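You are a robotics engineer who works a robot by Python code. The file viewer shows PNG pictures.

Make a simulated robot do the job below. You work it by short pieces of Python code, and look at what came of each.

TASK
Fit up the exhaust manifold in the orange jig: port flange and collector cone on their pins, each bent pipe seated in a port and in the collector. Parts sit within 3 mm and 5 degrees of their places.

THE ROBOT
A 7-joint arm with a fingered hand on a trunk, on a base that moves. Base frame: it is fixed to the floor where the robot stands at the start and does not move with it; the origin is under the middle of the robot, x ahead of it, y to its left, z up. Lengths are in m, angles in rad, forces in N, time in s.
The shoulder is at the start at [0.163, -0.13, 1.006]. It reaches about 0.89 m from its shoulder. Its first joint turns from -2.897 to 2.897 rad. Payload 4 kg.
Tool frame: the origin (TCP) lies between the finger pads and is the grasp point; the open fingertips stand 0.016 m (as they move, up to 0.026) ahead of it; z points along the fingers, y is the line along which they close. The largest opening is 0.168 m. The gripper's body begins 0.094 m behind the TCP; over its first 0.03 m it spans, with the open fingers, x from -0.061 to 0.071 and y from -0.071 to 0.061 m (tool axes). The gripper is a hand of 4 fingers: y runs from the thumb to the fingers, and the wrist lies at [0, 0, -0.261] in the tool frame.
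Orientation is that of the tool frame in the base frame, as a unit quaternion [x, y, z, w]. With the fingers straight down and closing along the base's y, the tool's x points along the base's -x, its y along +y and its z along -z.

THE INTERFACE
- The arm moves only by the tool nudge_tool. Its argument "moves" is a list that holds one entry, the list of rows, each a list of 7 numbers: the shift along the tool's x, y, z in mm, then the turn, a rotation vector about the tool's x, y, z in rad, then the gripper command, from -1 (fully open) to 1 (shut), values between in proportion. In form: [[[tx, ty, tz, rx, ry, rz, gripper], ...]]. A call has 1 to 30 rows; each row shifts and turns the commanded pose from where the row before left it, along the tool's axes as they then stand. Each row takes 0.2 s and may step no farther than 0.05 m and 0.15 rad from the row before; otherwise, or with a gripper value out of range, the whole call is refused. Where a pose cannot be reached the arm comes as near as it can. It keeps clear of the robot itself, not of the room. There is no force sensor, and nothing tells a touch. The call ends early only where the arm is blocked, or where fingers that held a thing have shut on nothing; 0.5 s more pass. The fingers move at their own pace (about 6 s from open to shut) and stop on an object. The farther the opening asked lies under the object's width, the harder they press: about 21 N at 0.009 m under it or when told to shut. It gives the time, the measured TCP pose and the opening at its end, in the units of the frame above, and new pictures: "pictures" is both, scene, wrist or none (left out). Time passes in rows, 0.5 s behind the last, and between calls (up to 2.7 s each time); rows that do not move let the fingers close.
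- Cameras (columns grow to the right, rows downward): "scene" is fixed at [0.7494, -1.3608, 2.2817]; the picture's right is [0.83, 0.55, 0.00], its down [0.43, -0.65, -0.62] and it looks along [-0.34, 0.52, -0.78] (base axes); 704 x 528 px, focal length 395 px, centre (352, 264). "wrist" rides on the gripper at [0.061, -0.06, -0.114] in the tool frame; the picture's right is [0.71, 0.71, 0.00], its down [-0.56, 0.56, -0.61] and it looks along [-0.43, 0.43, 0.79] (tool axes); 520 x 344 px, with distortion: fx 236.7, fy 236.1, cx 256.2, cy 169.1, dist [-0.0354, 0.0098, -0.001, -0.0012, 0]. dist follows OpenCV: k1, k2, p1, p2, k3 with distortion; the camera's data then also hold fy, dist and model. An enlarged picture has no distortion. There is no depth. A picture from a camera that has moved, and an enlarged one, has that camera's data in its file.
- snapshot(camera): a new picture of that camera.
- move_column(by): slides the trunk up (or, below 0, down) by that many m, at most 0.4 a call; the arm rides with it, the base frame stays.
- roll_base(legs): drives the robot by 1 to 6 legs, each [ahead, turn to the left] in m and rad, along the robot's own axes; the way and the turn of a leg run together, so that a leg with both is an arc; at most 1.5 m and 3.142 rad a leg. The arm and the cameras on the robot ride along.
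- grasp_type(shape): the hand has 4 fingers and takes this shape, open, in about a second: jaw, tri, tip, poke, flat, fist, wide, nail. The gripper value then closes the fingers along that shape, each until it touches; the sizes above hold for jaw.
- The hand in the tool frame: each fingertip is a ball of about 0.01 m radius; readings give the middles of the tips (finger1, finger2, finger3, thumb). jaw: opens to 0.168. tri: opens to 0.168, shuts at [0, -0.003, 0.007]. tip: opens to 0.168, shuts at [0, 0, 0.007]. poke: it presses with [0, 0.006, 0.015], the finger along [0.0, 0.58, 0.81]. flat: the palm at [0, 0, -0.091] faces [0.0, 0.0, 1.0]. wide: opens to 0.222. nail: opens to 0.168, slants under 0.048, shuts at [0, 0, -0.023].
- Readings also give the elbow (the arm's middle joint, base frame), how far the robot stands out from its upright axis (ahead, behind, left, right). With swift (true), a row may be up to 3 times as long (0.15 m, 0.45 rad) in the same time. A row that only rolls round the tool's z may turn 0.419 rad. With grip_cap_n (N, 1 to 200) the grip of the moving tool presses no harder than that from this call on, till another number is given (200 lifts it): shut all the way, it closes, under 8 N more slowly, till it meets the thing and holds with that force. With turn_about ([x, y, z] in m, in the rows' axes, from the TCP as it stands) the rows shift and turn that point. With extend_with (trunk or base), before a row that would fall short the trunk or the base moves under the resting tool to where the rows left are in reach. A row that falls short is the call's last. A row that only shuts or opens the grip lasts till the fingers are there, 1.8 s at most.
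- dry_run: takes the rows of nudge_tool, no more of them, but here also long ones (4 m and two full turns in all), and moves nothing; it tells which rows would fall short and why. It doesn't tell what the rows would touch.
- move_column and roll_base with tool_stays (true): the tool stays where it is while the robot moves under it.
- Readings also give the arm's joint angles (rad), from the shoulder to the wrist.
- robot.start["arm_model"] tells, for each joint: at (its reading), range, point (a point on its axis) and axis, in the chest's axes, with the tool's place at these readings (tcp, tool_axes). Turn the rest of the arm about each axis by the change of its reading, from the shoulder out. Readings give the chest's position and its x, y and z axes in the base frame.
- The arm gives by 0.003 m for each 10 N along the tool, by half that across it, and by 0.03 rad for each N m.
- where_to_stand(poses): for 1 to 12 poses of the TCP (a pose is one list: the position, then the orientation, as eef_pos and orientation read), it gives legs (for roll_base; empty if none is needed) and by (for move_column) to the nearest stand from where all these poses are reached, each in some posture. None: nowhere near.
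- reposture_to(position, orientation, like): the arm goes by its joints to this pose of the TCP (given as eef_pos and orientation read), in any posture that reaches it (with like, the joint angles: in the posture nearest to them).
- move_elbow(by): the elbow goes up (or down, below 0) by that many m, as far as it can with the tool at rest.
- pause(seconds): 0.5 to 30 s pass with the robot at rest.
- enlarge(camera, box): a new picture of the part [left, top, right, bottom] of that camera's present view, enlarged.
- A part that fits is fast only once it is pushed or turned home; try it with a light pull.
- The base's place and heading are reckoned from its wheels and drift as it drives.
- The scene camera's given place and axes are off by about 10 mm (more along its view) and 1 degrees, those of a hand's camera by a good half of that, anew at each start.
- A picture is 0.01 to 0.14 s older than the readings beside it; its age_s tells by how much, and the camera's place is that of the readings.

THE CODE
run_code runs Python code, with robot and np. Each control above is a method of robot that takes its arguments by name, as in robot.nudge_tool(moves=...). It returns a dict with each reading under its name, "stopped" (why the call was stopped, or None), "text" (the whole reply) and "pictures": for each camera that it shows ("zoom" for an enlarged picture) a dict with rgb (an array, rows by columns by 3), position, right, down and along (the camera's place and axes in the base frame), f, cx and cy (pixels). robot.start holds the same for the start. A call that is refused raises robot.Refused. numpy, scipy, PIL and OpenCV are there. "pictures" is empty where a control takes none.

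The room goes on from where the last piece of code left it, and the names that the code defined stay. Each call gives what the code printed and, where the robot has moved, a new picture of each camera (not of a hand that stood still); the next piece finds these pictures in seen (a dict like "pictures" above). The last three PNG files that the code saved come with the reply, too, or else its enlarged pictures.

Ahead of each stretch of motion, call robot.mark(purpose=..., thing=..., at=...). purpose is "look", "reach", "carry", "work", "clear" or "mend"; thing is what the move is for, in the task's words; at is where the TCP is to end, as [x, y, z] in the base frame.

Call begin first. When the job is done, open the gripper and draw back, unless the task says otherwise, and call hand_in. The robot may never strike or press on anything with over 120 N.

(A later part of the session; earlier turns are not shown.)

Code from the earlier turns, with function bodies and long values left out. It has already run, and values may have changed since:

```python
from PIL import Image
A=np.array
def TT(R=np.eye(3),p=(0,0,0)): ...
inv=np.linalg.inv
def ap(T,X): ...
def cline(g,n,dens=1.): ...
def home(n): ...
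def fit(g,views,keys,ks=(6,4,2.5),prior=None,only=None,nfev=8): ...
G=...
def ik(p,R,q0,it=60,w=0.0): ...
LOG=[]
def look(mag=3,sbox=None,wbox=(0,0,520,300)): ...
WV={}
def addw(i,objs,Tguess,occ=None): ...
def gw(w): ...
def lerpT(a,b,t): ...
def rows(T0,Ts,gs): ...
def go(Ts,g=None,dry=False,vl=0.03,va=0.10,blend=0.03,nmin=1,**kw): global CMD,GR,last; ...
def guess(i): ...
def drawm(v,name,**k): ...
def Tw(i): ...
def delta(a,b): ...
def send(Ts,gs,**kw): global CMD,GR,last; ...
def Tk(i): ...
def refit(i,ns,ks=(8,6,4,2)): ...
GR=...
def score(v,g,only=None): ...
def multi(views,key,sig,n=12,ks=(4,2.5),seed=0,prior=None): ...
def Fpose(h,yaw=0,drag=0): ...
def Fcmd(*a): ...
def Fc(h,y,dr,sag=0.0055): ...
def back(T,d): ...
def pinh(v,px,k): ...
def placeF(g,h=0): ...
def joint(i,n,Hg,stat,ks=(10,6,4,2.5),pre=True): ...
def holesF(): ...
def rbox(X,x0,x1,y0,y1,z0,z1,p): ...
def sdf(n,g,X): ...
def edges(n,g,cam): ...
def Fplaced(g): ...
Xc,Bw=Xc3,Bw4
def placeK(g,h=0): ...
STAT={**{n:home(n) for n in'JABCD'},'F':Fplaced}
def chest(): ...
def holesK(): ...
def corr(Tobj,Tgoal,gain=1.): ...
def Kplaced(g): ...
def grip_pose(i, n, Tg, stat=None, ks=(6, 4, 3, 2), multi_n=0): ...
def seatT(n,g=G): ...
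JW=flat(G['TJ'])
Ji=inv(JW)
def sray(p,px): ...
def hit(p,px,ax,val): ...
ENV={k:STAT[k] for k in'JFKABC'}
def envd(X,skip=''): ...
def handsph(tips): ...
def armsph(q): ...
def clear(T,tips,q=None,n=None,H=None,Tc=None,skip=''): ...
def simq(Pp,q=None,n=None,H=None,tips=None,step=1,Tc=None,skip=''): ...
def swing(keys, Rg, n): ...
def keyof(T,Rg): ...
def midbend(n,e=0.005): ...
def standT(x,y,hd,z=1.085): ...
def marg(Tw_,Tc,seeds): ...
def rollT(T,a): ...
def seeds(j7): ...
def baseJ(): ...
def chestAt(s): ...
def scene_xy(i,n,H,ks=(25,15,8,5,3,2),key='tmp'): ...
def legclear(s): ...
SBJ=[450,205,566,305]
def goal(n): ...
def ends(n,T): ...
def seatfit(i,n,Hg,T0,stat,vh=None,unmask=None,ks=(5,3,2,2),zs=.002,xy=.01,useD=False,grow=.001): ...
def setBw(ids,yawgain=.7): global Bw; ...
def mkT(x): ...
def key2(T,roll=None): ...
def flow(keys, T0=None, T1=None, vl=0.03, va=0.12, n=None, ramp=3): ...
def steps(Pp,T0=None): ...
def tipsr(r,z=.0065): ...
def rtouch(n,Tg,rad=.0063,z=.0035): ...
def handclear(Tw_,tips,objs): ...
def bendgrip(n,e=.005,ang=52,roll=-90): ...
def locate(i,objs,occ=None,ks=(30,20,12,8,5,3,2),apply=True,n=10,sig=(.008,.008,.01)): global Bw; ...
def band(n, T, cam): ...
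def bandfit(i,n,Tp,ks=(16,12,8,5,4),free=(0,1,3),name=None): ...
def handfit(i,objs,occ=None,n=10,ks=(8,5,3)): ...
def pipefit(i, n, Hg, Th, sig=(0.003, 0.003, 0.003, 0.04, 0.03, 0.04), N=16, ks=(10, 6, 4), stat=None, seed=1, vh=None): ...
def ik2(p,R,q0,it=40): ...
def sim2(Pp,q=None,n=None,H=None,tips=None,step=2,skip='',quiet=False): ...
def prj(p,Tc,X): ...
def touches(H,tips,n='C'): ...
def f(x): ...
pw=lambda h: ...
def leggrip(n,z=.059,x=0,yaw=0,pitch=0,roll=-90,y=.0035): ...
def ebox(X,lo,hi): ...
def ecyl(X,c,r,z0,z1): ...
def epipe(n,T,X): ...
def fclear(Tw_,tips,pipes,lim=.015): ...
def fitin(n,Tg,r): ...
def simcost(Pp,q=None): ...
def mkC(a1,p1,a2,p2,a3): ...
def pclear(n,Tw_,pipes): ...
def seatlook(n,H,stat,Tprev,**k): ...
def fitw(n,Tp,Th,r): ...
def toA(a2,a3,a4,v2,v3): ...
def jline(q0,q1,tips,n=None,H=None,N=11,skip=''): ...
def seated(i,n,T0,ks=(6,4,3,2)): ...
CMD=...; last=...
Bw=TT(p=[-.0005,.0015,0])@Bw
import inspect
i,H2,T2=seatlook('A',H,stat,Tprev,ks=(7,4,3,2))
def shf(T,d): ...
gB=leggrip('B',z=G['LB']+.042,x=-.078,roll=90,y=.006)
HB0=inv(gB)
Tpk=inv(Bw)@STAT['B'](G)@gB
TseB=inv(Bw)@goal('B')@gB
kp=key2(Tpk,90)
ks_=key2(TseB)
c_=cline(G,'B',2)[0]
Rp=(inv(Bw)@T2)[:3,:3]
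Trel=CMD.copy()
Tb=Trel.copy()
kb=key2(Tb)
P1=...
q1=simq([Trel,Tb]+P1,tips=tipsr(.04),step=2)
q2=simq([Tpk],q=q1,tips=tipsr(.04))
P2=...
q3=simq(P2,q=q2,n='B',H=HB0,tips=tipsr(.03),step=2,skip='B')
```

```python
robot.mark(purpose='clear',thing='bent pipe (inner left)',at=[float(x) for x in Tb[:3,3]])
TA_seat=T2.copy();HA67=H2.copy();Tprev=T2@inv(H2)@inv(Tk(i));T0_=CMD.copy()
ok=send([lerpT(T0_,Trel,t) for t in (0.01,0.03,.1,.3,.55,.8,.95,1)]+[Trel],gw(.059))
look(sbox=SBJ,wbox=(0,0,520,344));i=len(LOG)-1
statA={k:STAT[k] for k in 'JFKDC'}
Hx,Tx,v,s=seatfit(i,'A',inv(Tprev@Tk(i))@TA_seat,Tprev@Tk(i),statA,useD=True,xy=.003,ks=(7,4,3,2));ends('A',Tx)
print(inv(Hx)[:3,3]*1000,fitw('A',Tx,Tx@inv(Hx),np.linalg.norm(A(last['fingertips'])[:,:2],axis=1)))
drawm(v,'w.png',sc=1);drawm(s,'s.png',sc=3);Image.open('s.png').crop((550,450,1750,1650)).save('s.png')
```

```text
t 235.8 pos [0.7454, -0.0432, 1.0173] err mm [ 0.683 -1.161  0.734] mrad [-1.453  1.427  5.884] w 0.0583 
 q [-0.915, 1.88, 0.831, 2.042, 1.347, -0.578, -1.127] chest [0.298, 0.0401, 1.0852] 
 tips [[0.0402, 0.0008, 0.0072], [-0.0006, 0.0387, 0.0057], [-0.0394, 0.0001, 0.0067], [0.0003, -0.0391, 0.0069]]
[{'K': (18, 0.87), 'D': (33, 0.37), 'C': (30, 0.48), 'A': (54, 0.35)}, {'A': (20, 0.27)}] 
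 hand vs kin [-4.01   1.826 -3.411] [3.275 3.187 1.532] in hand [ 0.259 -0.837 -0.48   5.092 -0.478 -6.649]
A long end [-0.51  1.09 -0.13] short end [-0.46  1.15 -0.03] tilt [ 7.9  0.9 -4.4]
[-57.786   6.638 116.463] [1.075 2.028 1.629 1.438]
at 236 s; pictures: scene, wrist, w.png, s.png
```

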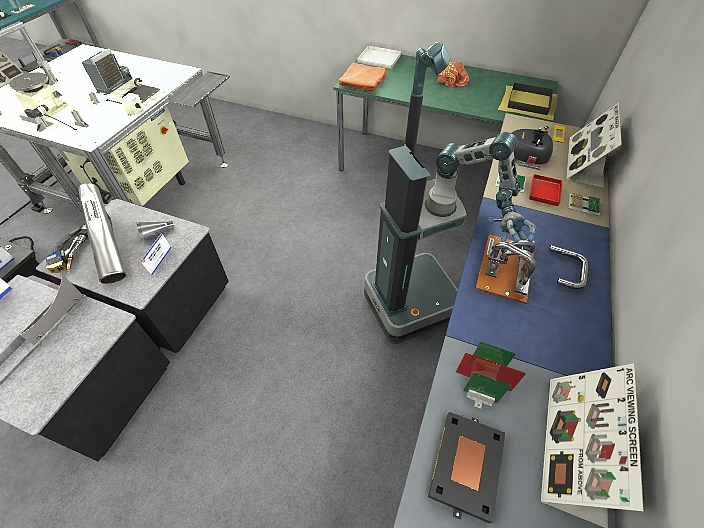

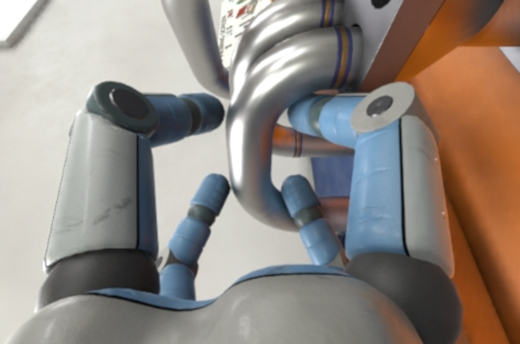

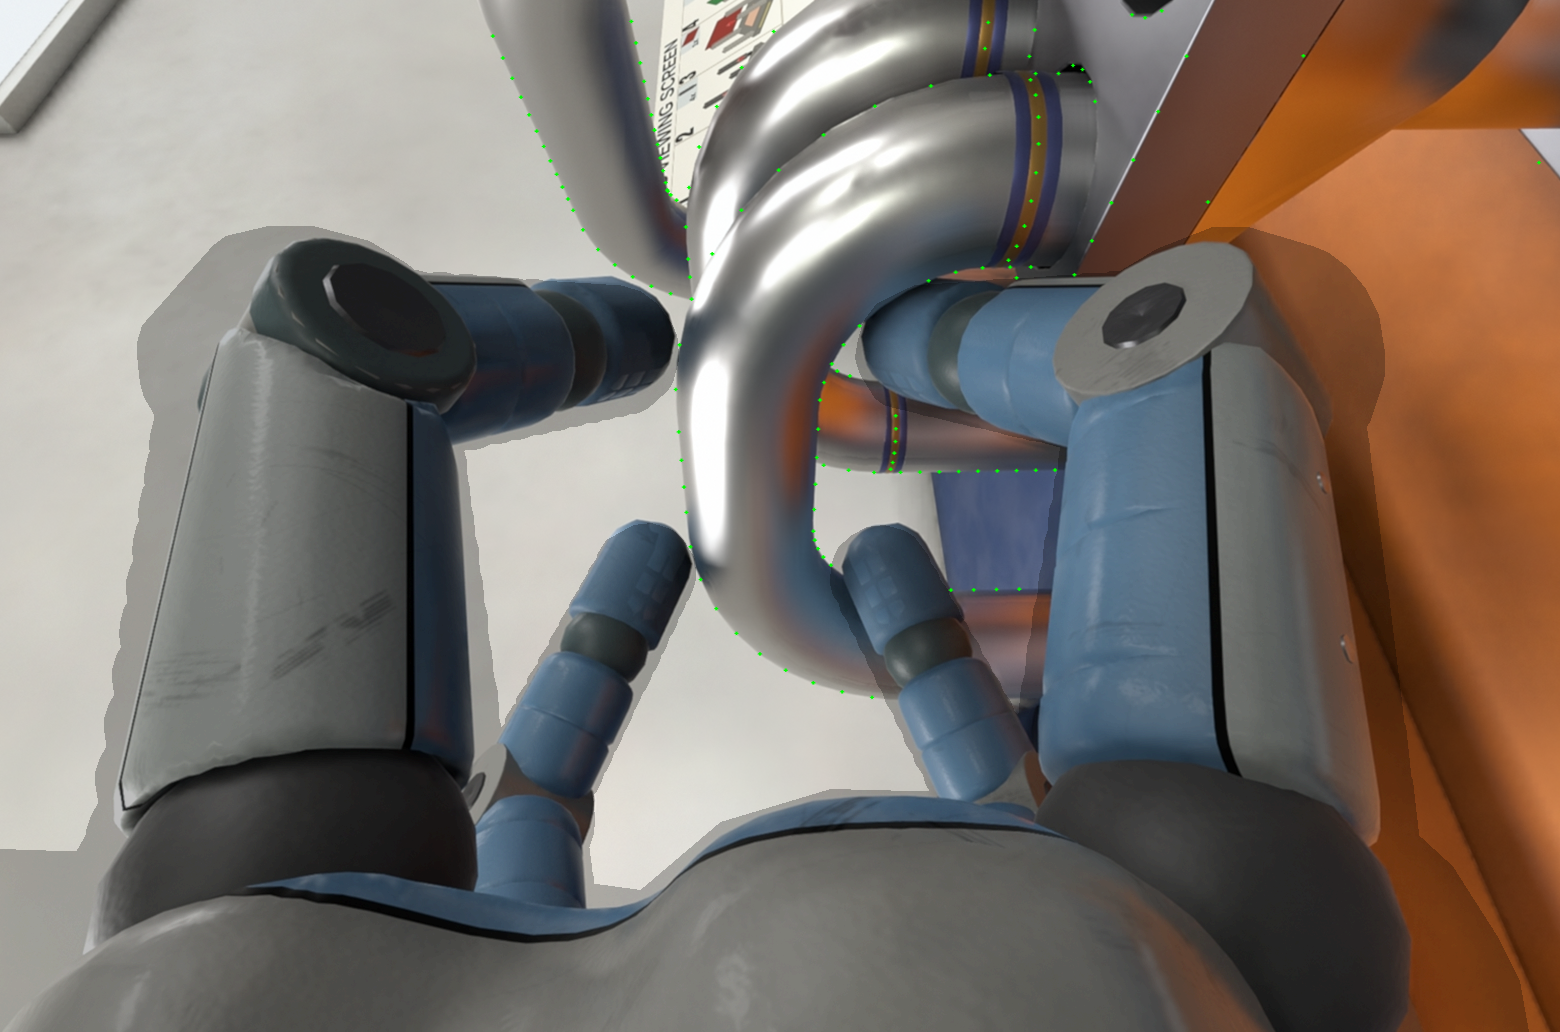

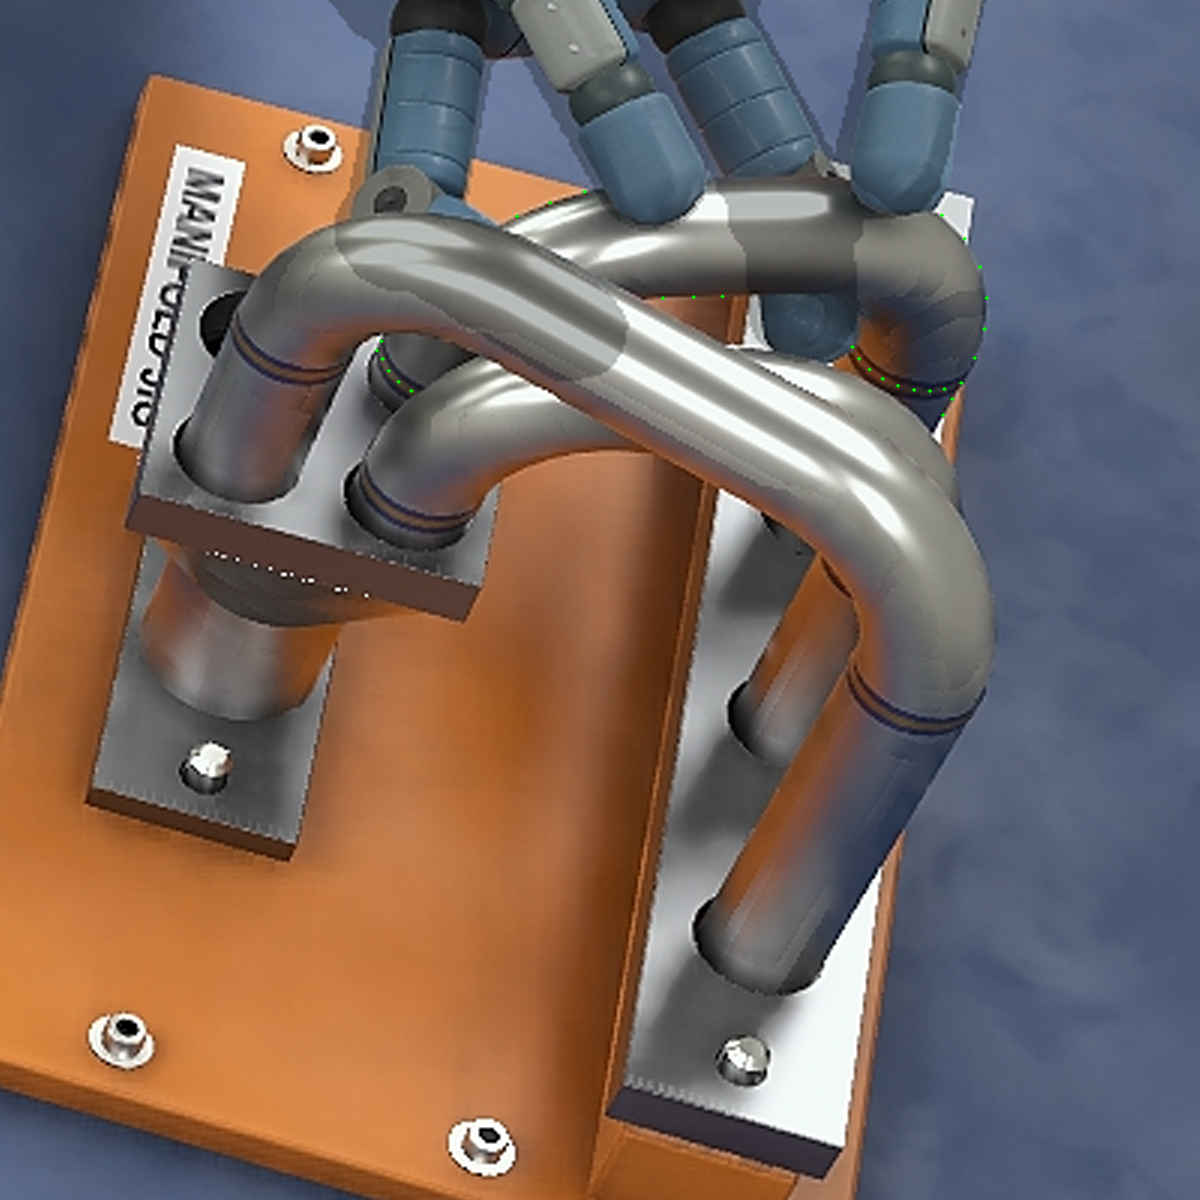

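```python
TA_seat=Tx.copy();STAT['A']=(lambda T:lambda g:T)(TA_seat);ENV['A']=STAT['A']
T0_=CMD.copy();Tb=CMD.copy();Tb[:3,3]+=Rp@A([0,.03,0])
ok=send([lerpT(T0_,Tb,t) for t in (.12,.36,.7,1)],GR)
print(np.linalg.norm(A(last['fingertips'])[:,:2],axis=1))
if ok:
    robot.mark(purpose='reach',thing='bent pipe (outer left)',at=[float(x) for x in Tpk[:3,3]])
    P1=flow([kb,[-.055,.115,.175,-57,80,90],[.06,.165,.17,-32,48,90],[.20,.125,.11,-10,14,90],kp+[-.001,0,.030,0,2,0]],CMD,vl=.03,va=.12)
    q1=simq(P1,tips=tipsr(.043),step=3)
    d_=robot.dry_run(moves=[rows(CMD,P1,GR)]);print(d_['text'])
    if d_['text'].startswith('every row'):
        ok=send(P1,[GR]*4+[gw(.066)]*(len(P1)-4))
        SBB=[530,215,646,315]
        look(sbox=SBB,wbox=(0,0,520,344));i=len(LOG)-1;print(i)
        s=refit(i,'B')
        v=handfit(i,{'B':home('B')})
        drawm(v,'w.png',sc=1);drawm(s,'s.png',sc=2)
```

```text
t 237.0 pos [0.7259, -0.0197, 1.0168] err mm [-1.799 -2.367  0.22 ] mrad [ 0.059  1.226 -1.436] w 0.0584 
 q [-0.991, 1.857, 0.829, 2.091, 1.41, -0.487, -1.052] chest [0.2978, 0.0401, 1.0852] 
 tips [[0.0402, 0.0008, 0.0072], [-0.0006, 0.0387, 0.0057], [-0.0394, 0.0001, 0.0067], [0.0003, -0.0391, 0.0069]]
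[0.04  0.039 0.039 0.039]
0 [-0.064  0.055  0.162] [-1.01  1.84  0.8   2.11  1.4  -0.47 -1.06] 0.0 hand:A 18 arm:left 62
3 [-0.051  0.122  0.175] [-1.06  1.78  0.49  2.29  1.14 -0.42 -1.31] 0.0 hand:J 60 arm:left 134
6 [0.002 0.154 0.173] [-0.91  1.81  0.19  2.25  0.55 -0.26 -1.89] 0.0 hand:J 73 arm:table 143
9 [0.066 0.165 0.169] [-0.69  1.81  0.19  1.97  0.14  0.18 -2.25] 0.0 hand:J 73 arm:table 107
12 [0.131 0.15  0.149] [-0.37  1.6   0.41  1.57 -0.07  0.64 -2.41] 0.0 hand:F 64 arm:table 80
15 [0.202 0.124 0.109] [ 0.06  1.14  0.74  1.08 -0.13  1.09 -2.49] 0.0 hand:B 60 arm:left 70
18 [0.253 0.101 0.057] [ 0.52  0.57  1.08  0.61 -0.08  1.39 -2.54] 0.0 hand:B 21 arm:table 80
19 [0.258 0.097 0.05 ] [ 0.6   0.47  1.14  0.54 -0.06  1.43 -2.54] 0.0 hand:B 18 arm:table 80
every row is in reach
fingertips at the last pose, as now bent (base frame): [[1.012, 0.062, 0.899], [1.004, 0.117, 0.9], [1.059, 0.124, 0.901], [1.066, 0.069, 0.901]]
t 241.6 pos [1.0348, 0.0938, 0.908] err mm [-0.802  0.849  0.873] mrad [-0.314 -1.211  1.282] w 0.0654 
 q [0.579, 0.49, 1.124, 0.572, -0.052, 1.41, -2.552] chest [0.2987, 0.0399, 1.0865] 
 tips [[0.0424, 0.0, 0.0069], [-0.0004, 0.0414, 0.0056], [-0.0426, 0.0002, 0.0086], [0.0003, -0.043, 0.0065]]
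69
{'B': array([-0.086, -0.16 ,  0.71 ])} {'B': (141, 0.16)}
w69 score 16.2 change [ 2.369 -2.127 -8.273  3.775 -3.265  4.6  ]
{'B': (44, 0.74)} hand vs kin [-1.071 -7.092  4.637] [-1.786 -0.055 -3.018]
at 242 s; pictures: scene, wrist, w.png, s.png
```

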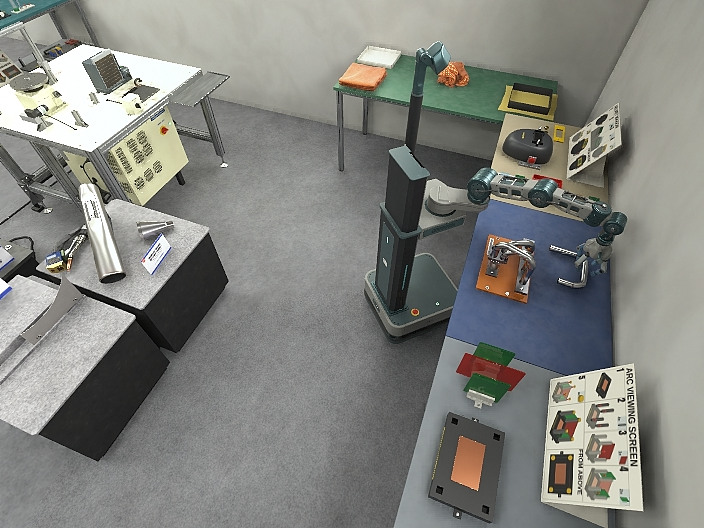

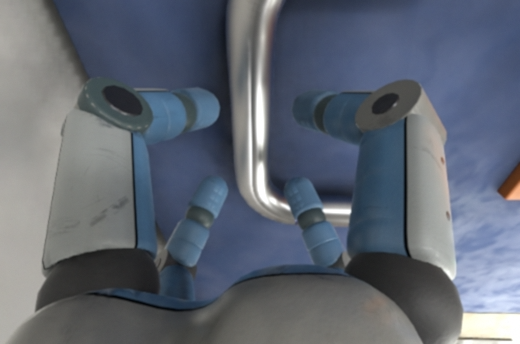

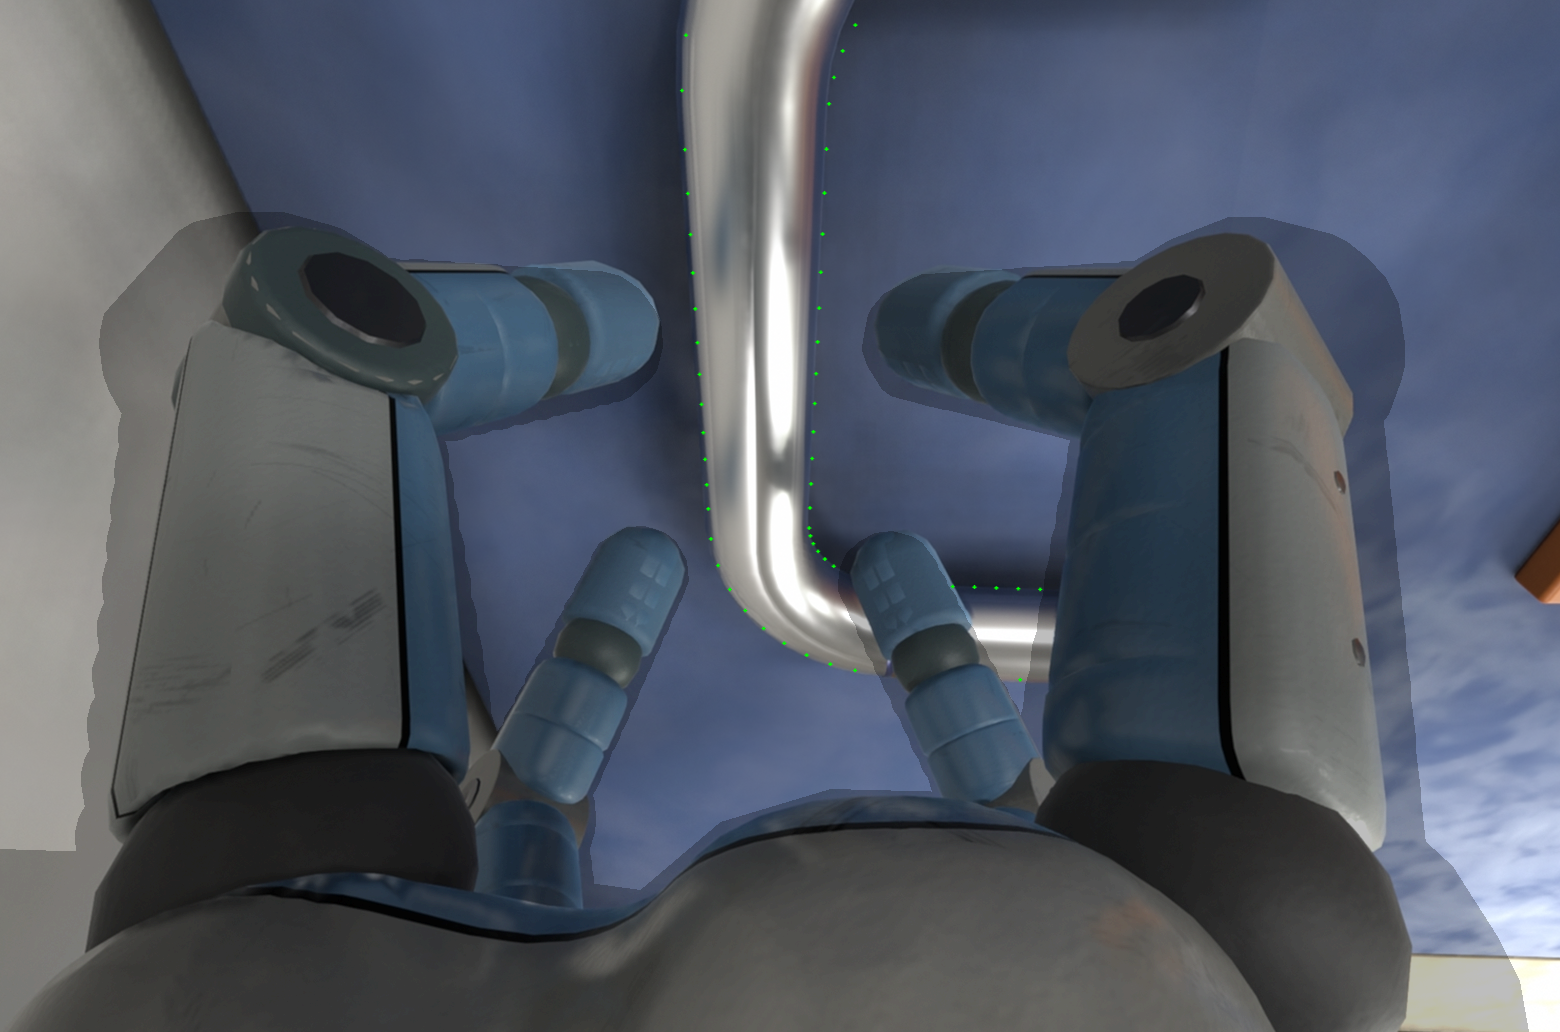

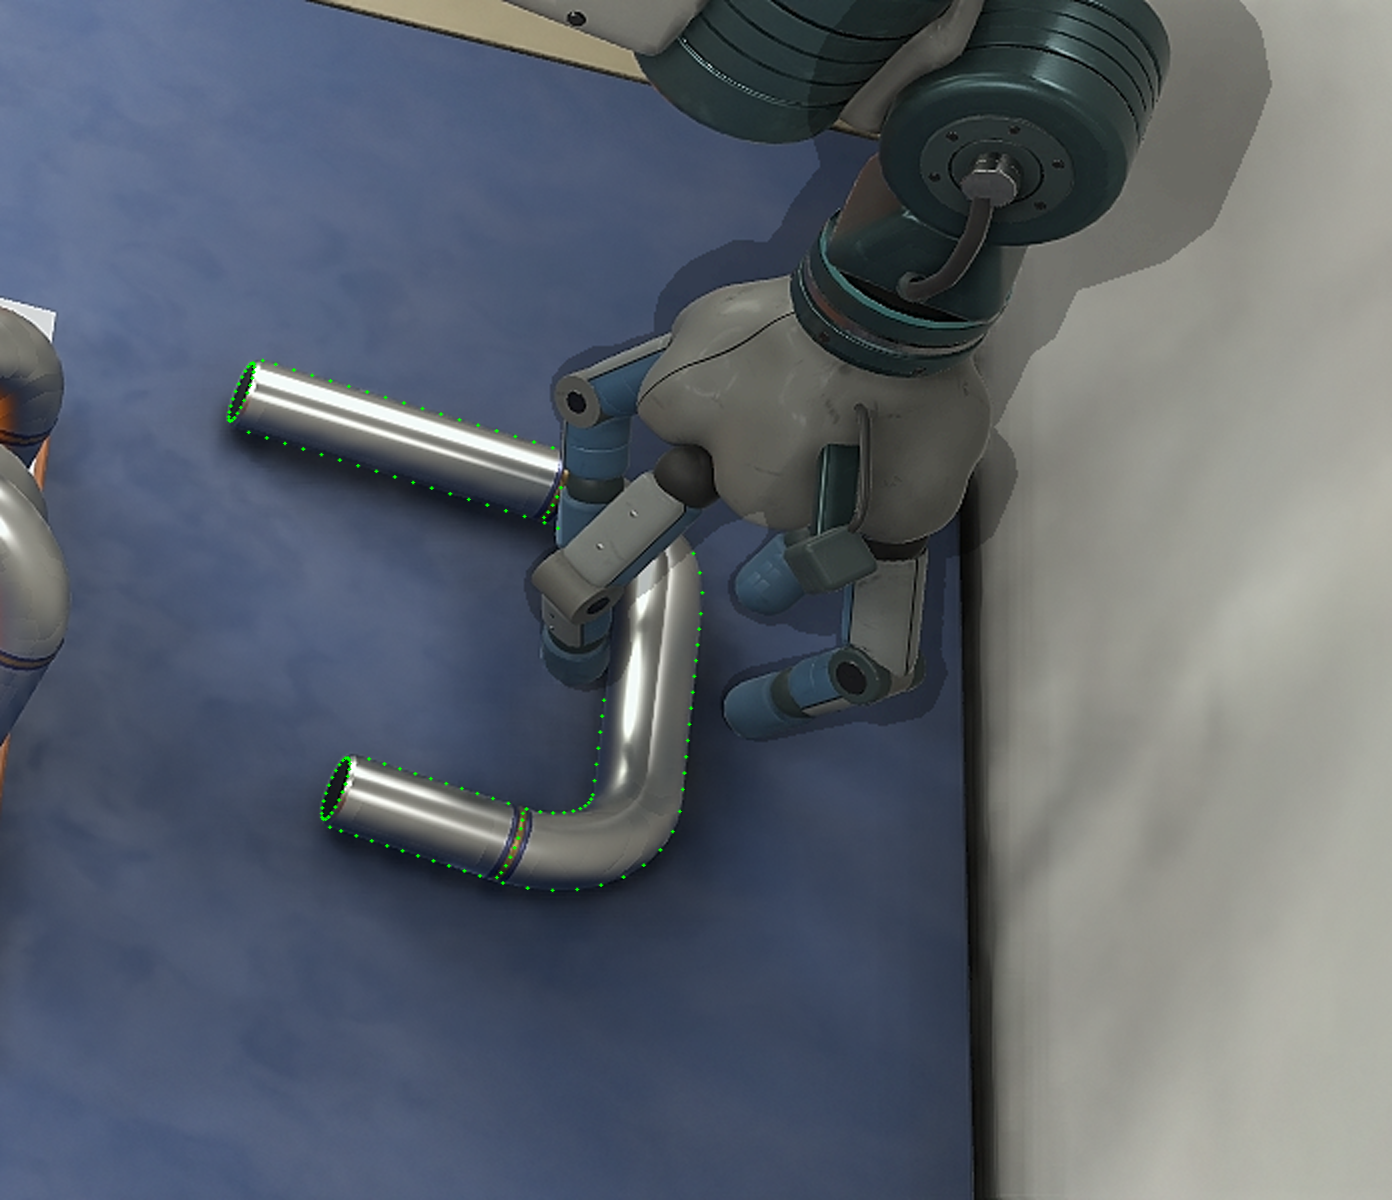

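```python
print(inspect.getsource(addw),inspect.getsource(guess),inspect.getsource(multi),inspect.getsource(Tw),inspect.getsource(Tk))
for j in (52,53,54,60,61,62): 
    try: print(j,*delta(Tk(j),Tw(j)))
    except Exception as e: print(j,e)
im=LOG[i]['w'];print(im.keys())
a=A(im['rgb']).astype(float);a=(a/255)**.6*255
Image.fromarray(a[0:750,600:1100].astype(np.uint8)).resize((1000,1500),Image.LANCZOS).save('w.png')
```

```text
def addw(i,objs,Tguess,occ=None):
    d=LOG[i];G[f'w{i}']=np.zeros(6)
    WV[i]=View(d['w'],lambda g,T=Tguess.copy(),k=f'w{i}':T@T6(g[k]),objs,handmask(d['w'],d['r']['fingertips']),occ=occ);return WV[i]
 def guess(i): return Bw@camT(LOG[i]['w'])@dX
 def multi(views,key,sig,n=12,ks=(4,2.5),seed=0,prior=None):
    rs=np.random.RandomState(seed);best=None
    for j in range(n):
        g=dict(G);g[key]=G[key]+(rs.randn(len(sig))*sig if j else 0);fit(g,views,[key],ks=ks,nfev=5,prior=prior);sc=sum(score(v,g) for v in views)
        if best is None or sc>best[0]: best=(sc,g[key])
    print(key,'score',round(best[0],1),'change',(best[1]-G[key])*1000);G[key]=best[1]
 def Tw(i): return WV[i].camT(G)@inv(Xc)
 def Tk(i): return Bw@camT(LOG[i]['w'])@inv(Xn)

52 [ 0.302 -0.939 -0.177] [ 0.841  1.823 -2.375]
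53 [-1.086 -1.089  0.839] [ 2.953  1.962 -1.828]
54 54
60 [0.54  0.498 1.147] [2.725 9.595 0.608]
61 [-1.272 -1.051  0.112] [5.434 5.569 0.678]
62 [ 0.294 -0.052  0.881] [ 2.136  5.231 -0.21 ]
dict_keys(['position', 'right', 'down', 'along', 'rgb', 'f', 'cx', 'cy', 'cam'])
at 242 s; pictures: w.png
```

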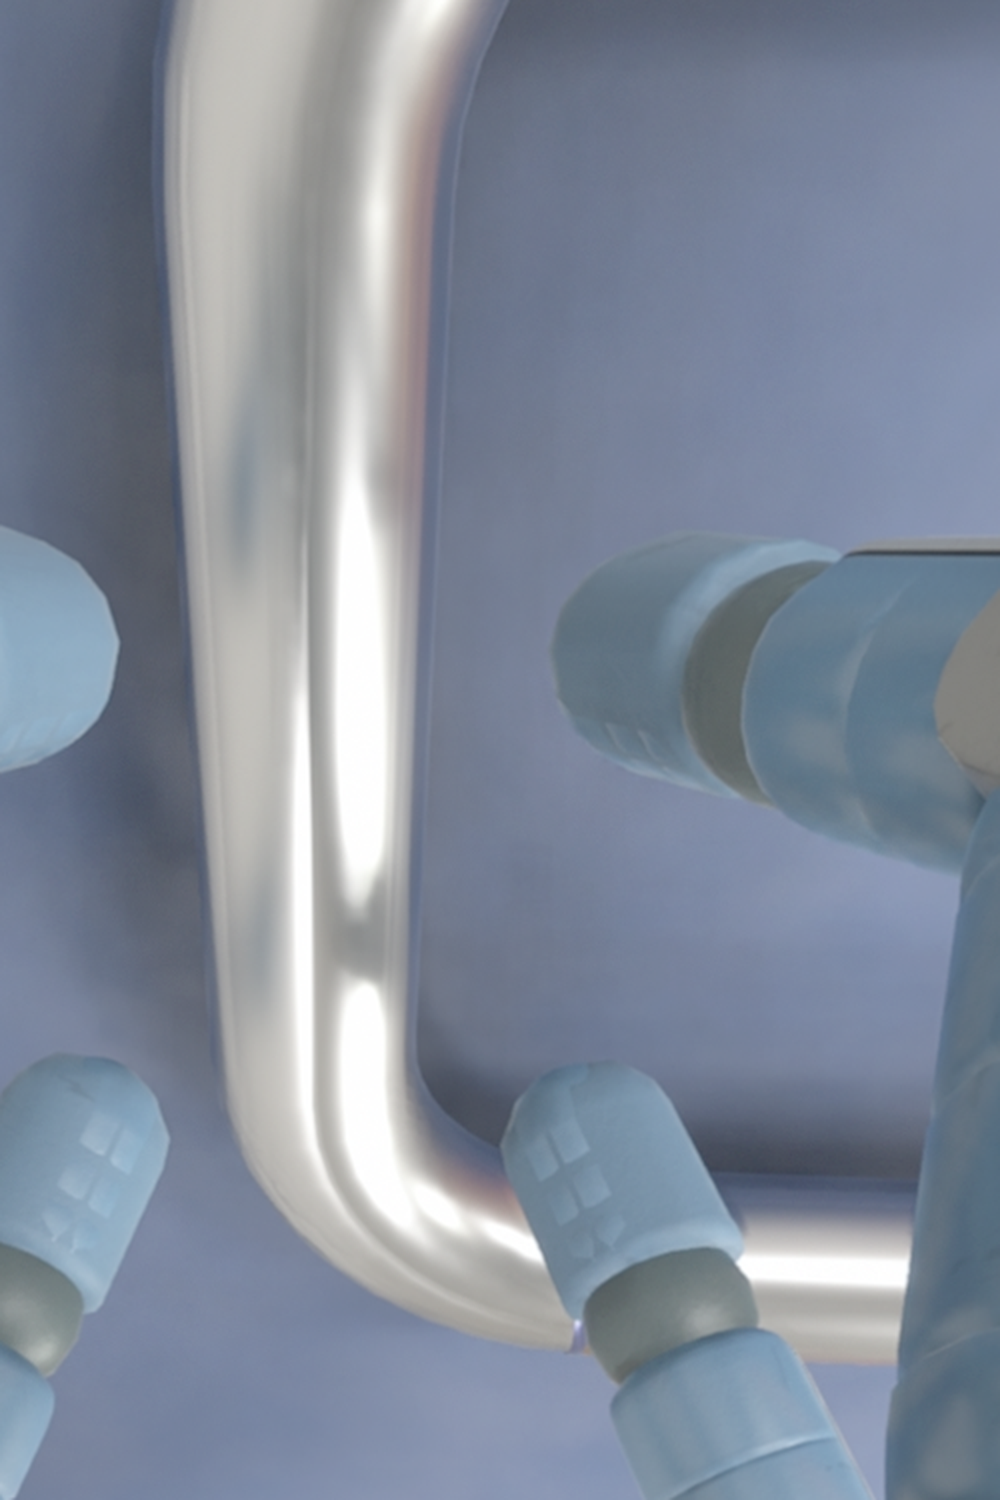

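```python
def hfit2(i,objs,zs=.0005,ks=(4,3,2),starts=((0,0),),occ=None):
    best=None
    for dx,dy in starts:
        v=addw(i,objs,TT(p=[dx,dy,0])@Tk(i)@Xc,occ=occ);kw=f'w{i}'
        def pr(g):
            dp,dr=delta(Tk(i),v.camT(g)@inv(Xc));return np.r_[dp/1000/[.004,.004,zs],dr/[3,3,6]]
        fit(G,[v],[kw],ks=ks,prior=pr);sc=score(v,G);print(dx,dy,round(sc,1),v.stat(G),*delta(Tk(i),Tw(i)))
        m=np.mean([x[1] for x in v.stat(G).values()])
        if best is None or m<best[0]: best=(m,v,G[kw].copy())
    WV[i]=best[1];G[kw]=best[2];return best[1]
v=hfit2(i,{'B':home('B'),'J':STAT['J']},starts=[(a,b) for a in(-.001,0,.001) for b in (0,-.002,-.004)])
drawm(v,'w.png',sc=1)
```

```text
-0.001 0 11.6 {'B': (20, 0.46)} [-1.1   -0.994 -0.   ] [ 0.013 -0.205 -8.128]
-0.001 -0.002 15.1 {'B': (32, 0.49)} [-0.761 -4.068  0.661] [ 1.585  3.347 -3.278]
-0.001 -0.004 15.1 {'B': (32, 0.48)} [-0.755 -4.092  0.662] [ 1.619  3.292 -3.705]
0 0 6.7 {'B': (22, 0.6)} [-0.11  -1.592  0.109] [ 0.173 -0.539  7.274]
0 -0.002 10.3 {'B': (29, 0.72)} [-0.155 -3.018  0.397] [ 0.544  2.541 11.03 ]
0 -0.004 9.7 {'B': (26, 0.71)} [-0.161 -3.203  0.453] [ 0.791  1.741 10.918]
0.001 0 4.8 {'B': (15, 0.28)} [ 0.418  2.062 -0.   ] [ 0.015  0.216 -2.274]
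0.001 -0.002 5.0 {'B': (24, 0.94)} [ 0.865 -3.146  0.154] [ 0.408  1.563 -6.354]
0.001 -0.004 10.5 {'B': (26, 0.74)} [-0.223 -3.162  0.382] [ 0.769  0.877 11.764]
at 242 s; pictures: w.png
```

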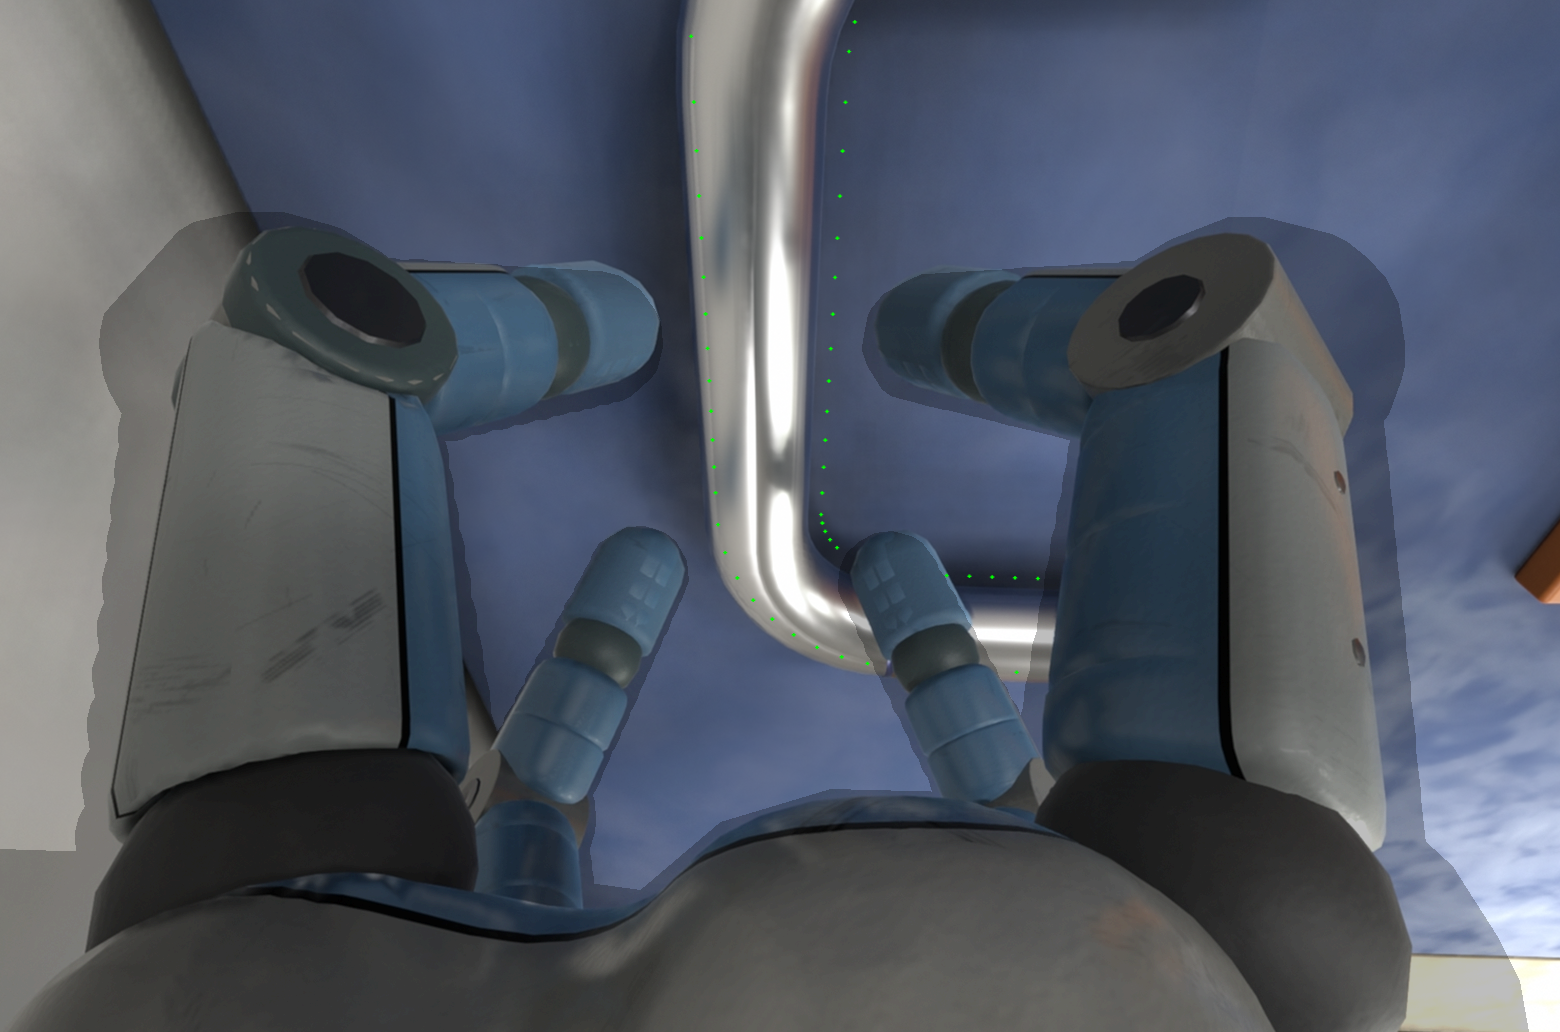

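```python
v=hfit2(i,{'B':home('B'),'J':STAT['J']},zs=.0008,starts=[(-.001,-.003)])
drawm(v,'w.png',sc=2);Image.open('w.png').crop((1100,0,2300,1500)).save('w.png')
print((inv(home('B')(G))@Tw(i))[:3,3]*1000, delta(Tw(i),home('B')(G)@gB))
```

```text
-0.001 -0.003 16.8 {'B': (33, 0.36)} [-0.903 -4.462  1.291] [ 0.972  2.297 -1.866]
[-80.389  35.016 153.661] (array([  2.906,   2.882, -29.016]), array([-8.223, 30.809,  1.007]))
at 242 s; pictures: w.png
```

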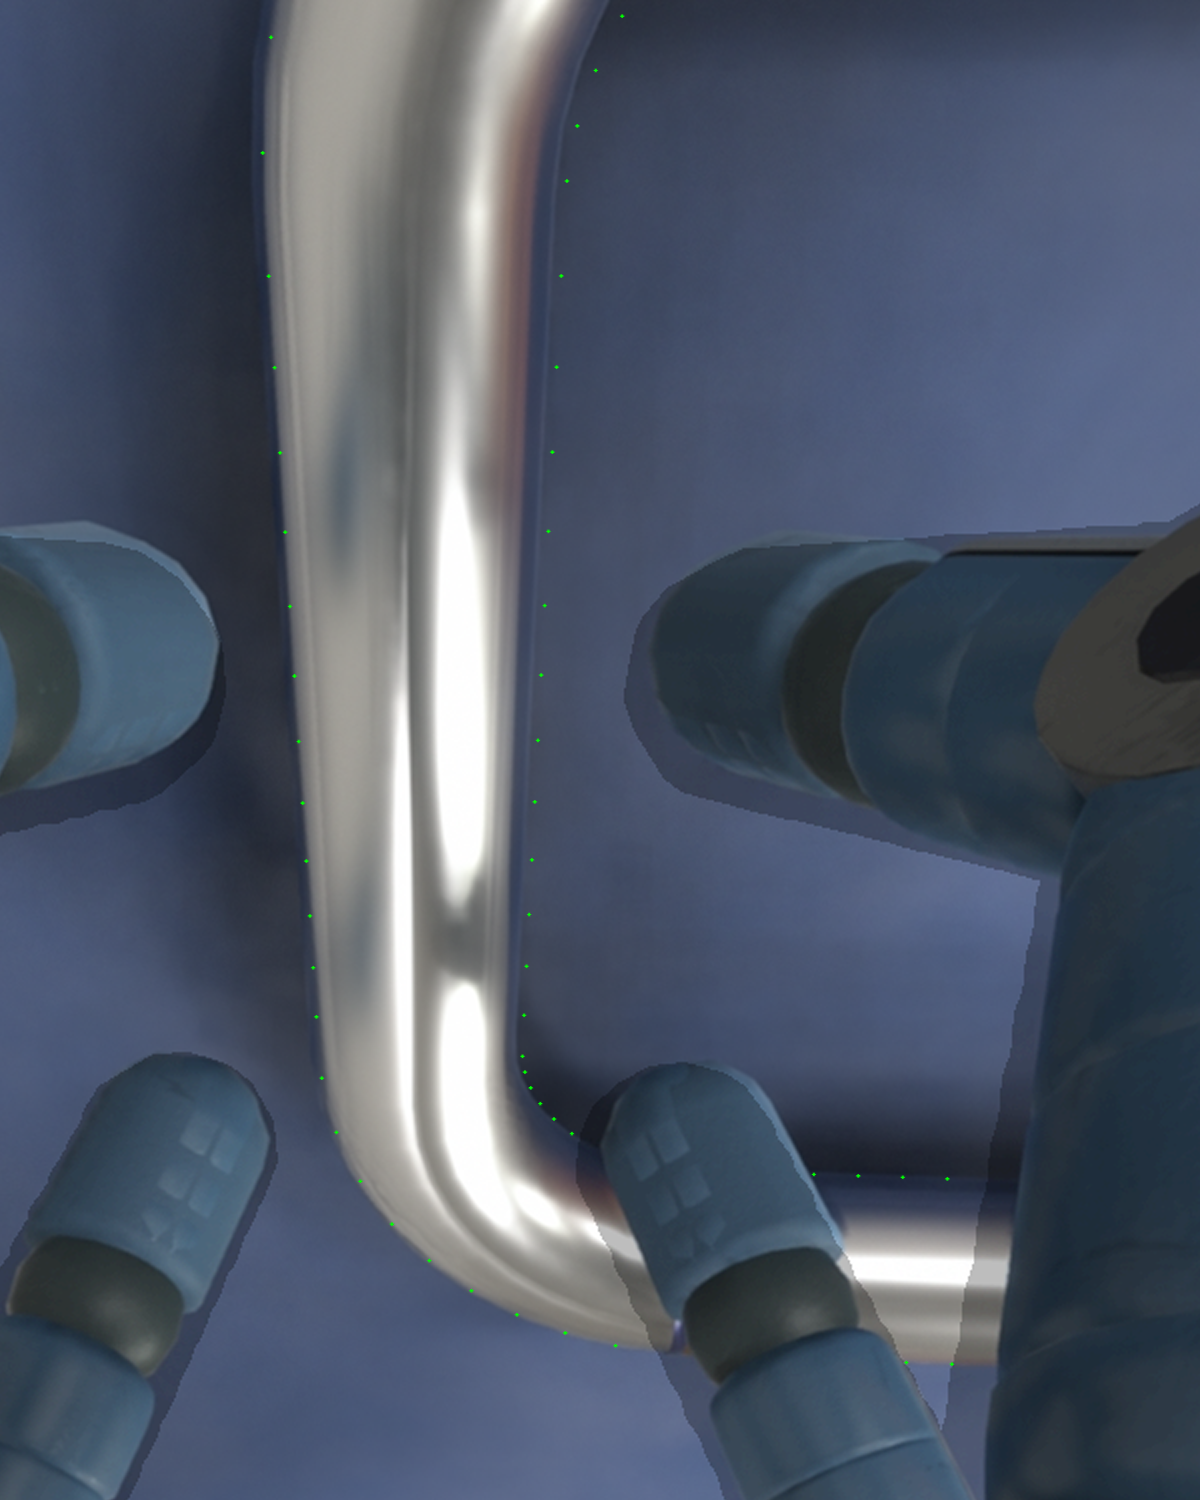

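```python
Tt=Tw(i).copy();Tt[:3,3]+=JW[:3,:3]@A([-.0009,0,-.0004])
gB=leggrip('B',z=G['LB']+.042,x=-.080,roll=90,y=.0064);HB0=inv(gB)
Tg=corr(Tt,home('B')(G)@gB);print(key2(Tg,90),key2(CMD,90));simq([Tg],tips=tipsr(.043))
Tmid=lerpT(CMD,Tg,.75);Tmid[2,3]=Tg[2,3]+.016
ok=go([Tmid,Tg],vl=.009,blend=.006,nmin=5)
look(sbox=SBB,wbox=(0,0,520,344));i=len(LOG)-1;print(i)
v=hfit2(i,{'B':home('B')},zs=.0008,starts=[(-.002,-.004)])
print((inv(home('B')(G))@Tw(i))[:3,3]*1000, delta(Tw(i),home('B')(G)@gB),ap(Ji,Tk(i)[:3,3]))
drawm(v,'w.png',sc=1)
```

```text
[ 0.263  0.098  0.022 -3.076  0.183 90.   ] [ 0.258  0.097  0.05  -3.137  2.    90.   ]
0 [0.263 0.098 0.022] [ 0.67  0.35  1.23  0.47  0.02  1.44 -2.58] 0.0 hand:B 3 arm:table 82
t 243.1 pos [1.0382, 0.0943, 0.8775] err mm [-1.568  0.345 -1.298] mrad [ 0.126  0.028 -0.66 ] w 0.0654 
 q [0.667, 0.363, 1.218, 0.494, 0.009, 1.424, -2.573] chest [0.2988, 0.0399, 1.0865] 
 tips [[0.0424, 0.0, 0.0069], [-0.0004, 0.0414, 0.0056], [-0.0426, 0.0002, 0.0086], [0.0003, -0.043, 0.0065]]
70
-0.002 -0.004 19.9 {'B': (43, 0.5)} [-1.781 -1.354  0.146] [-0.72  -1.553  0.906]
[-78.693   5.779 157.841] (array([-0.641, -1.426,  0.621]), array([ 2.856,  4.867, -2.409])) [0.262 0.098 0.02 ]
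at 243 s; pictures: scene, wrist, w.png
```

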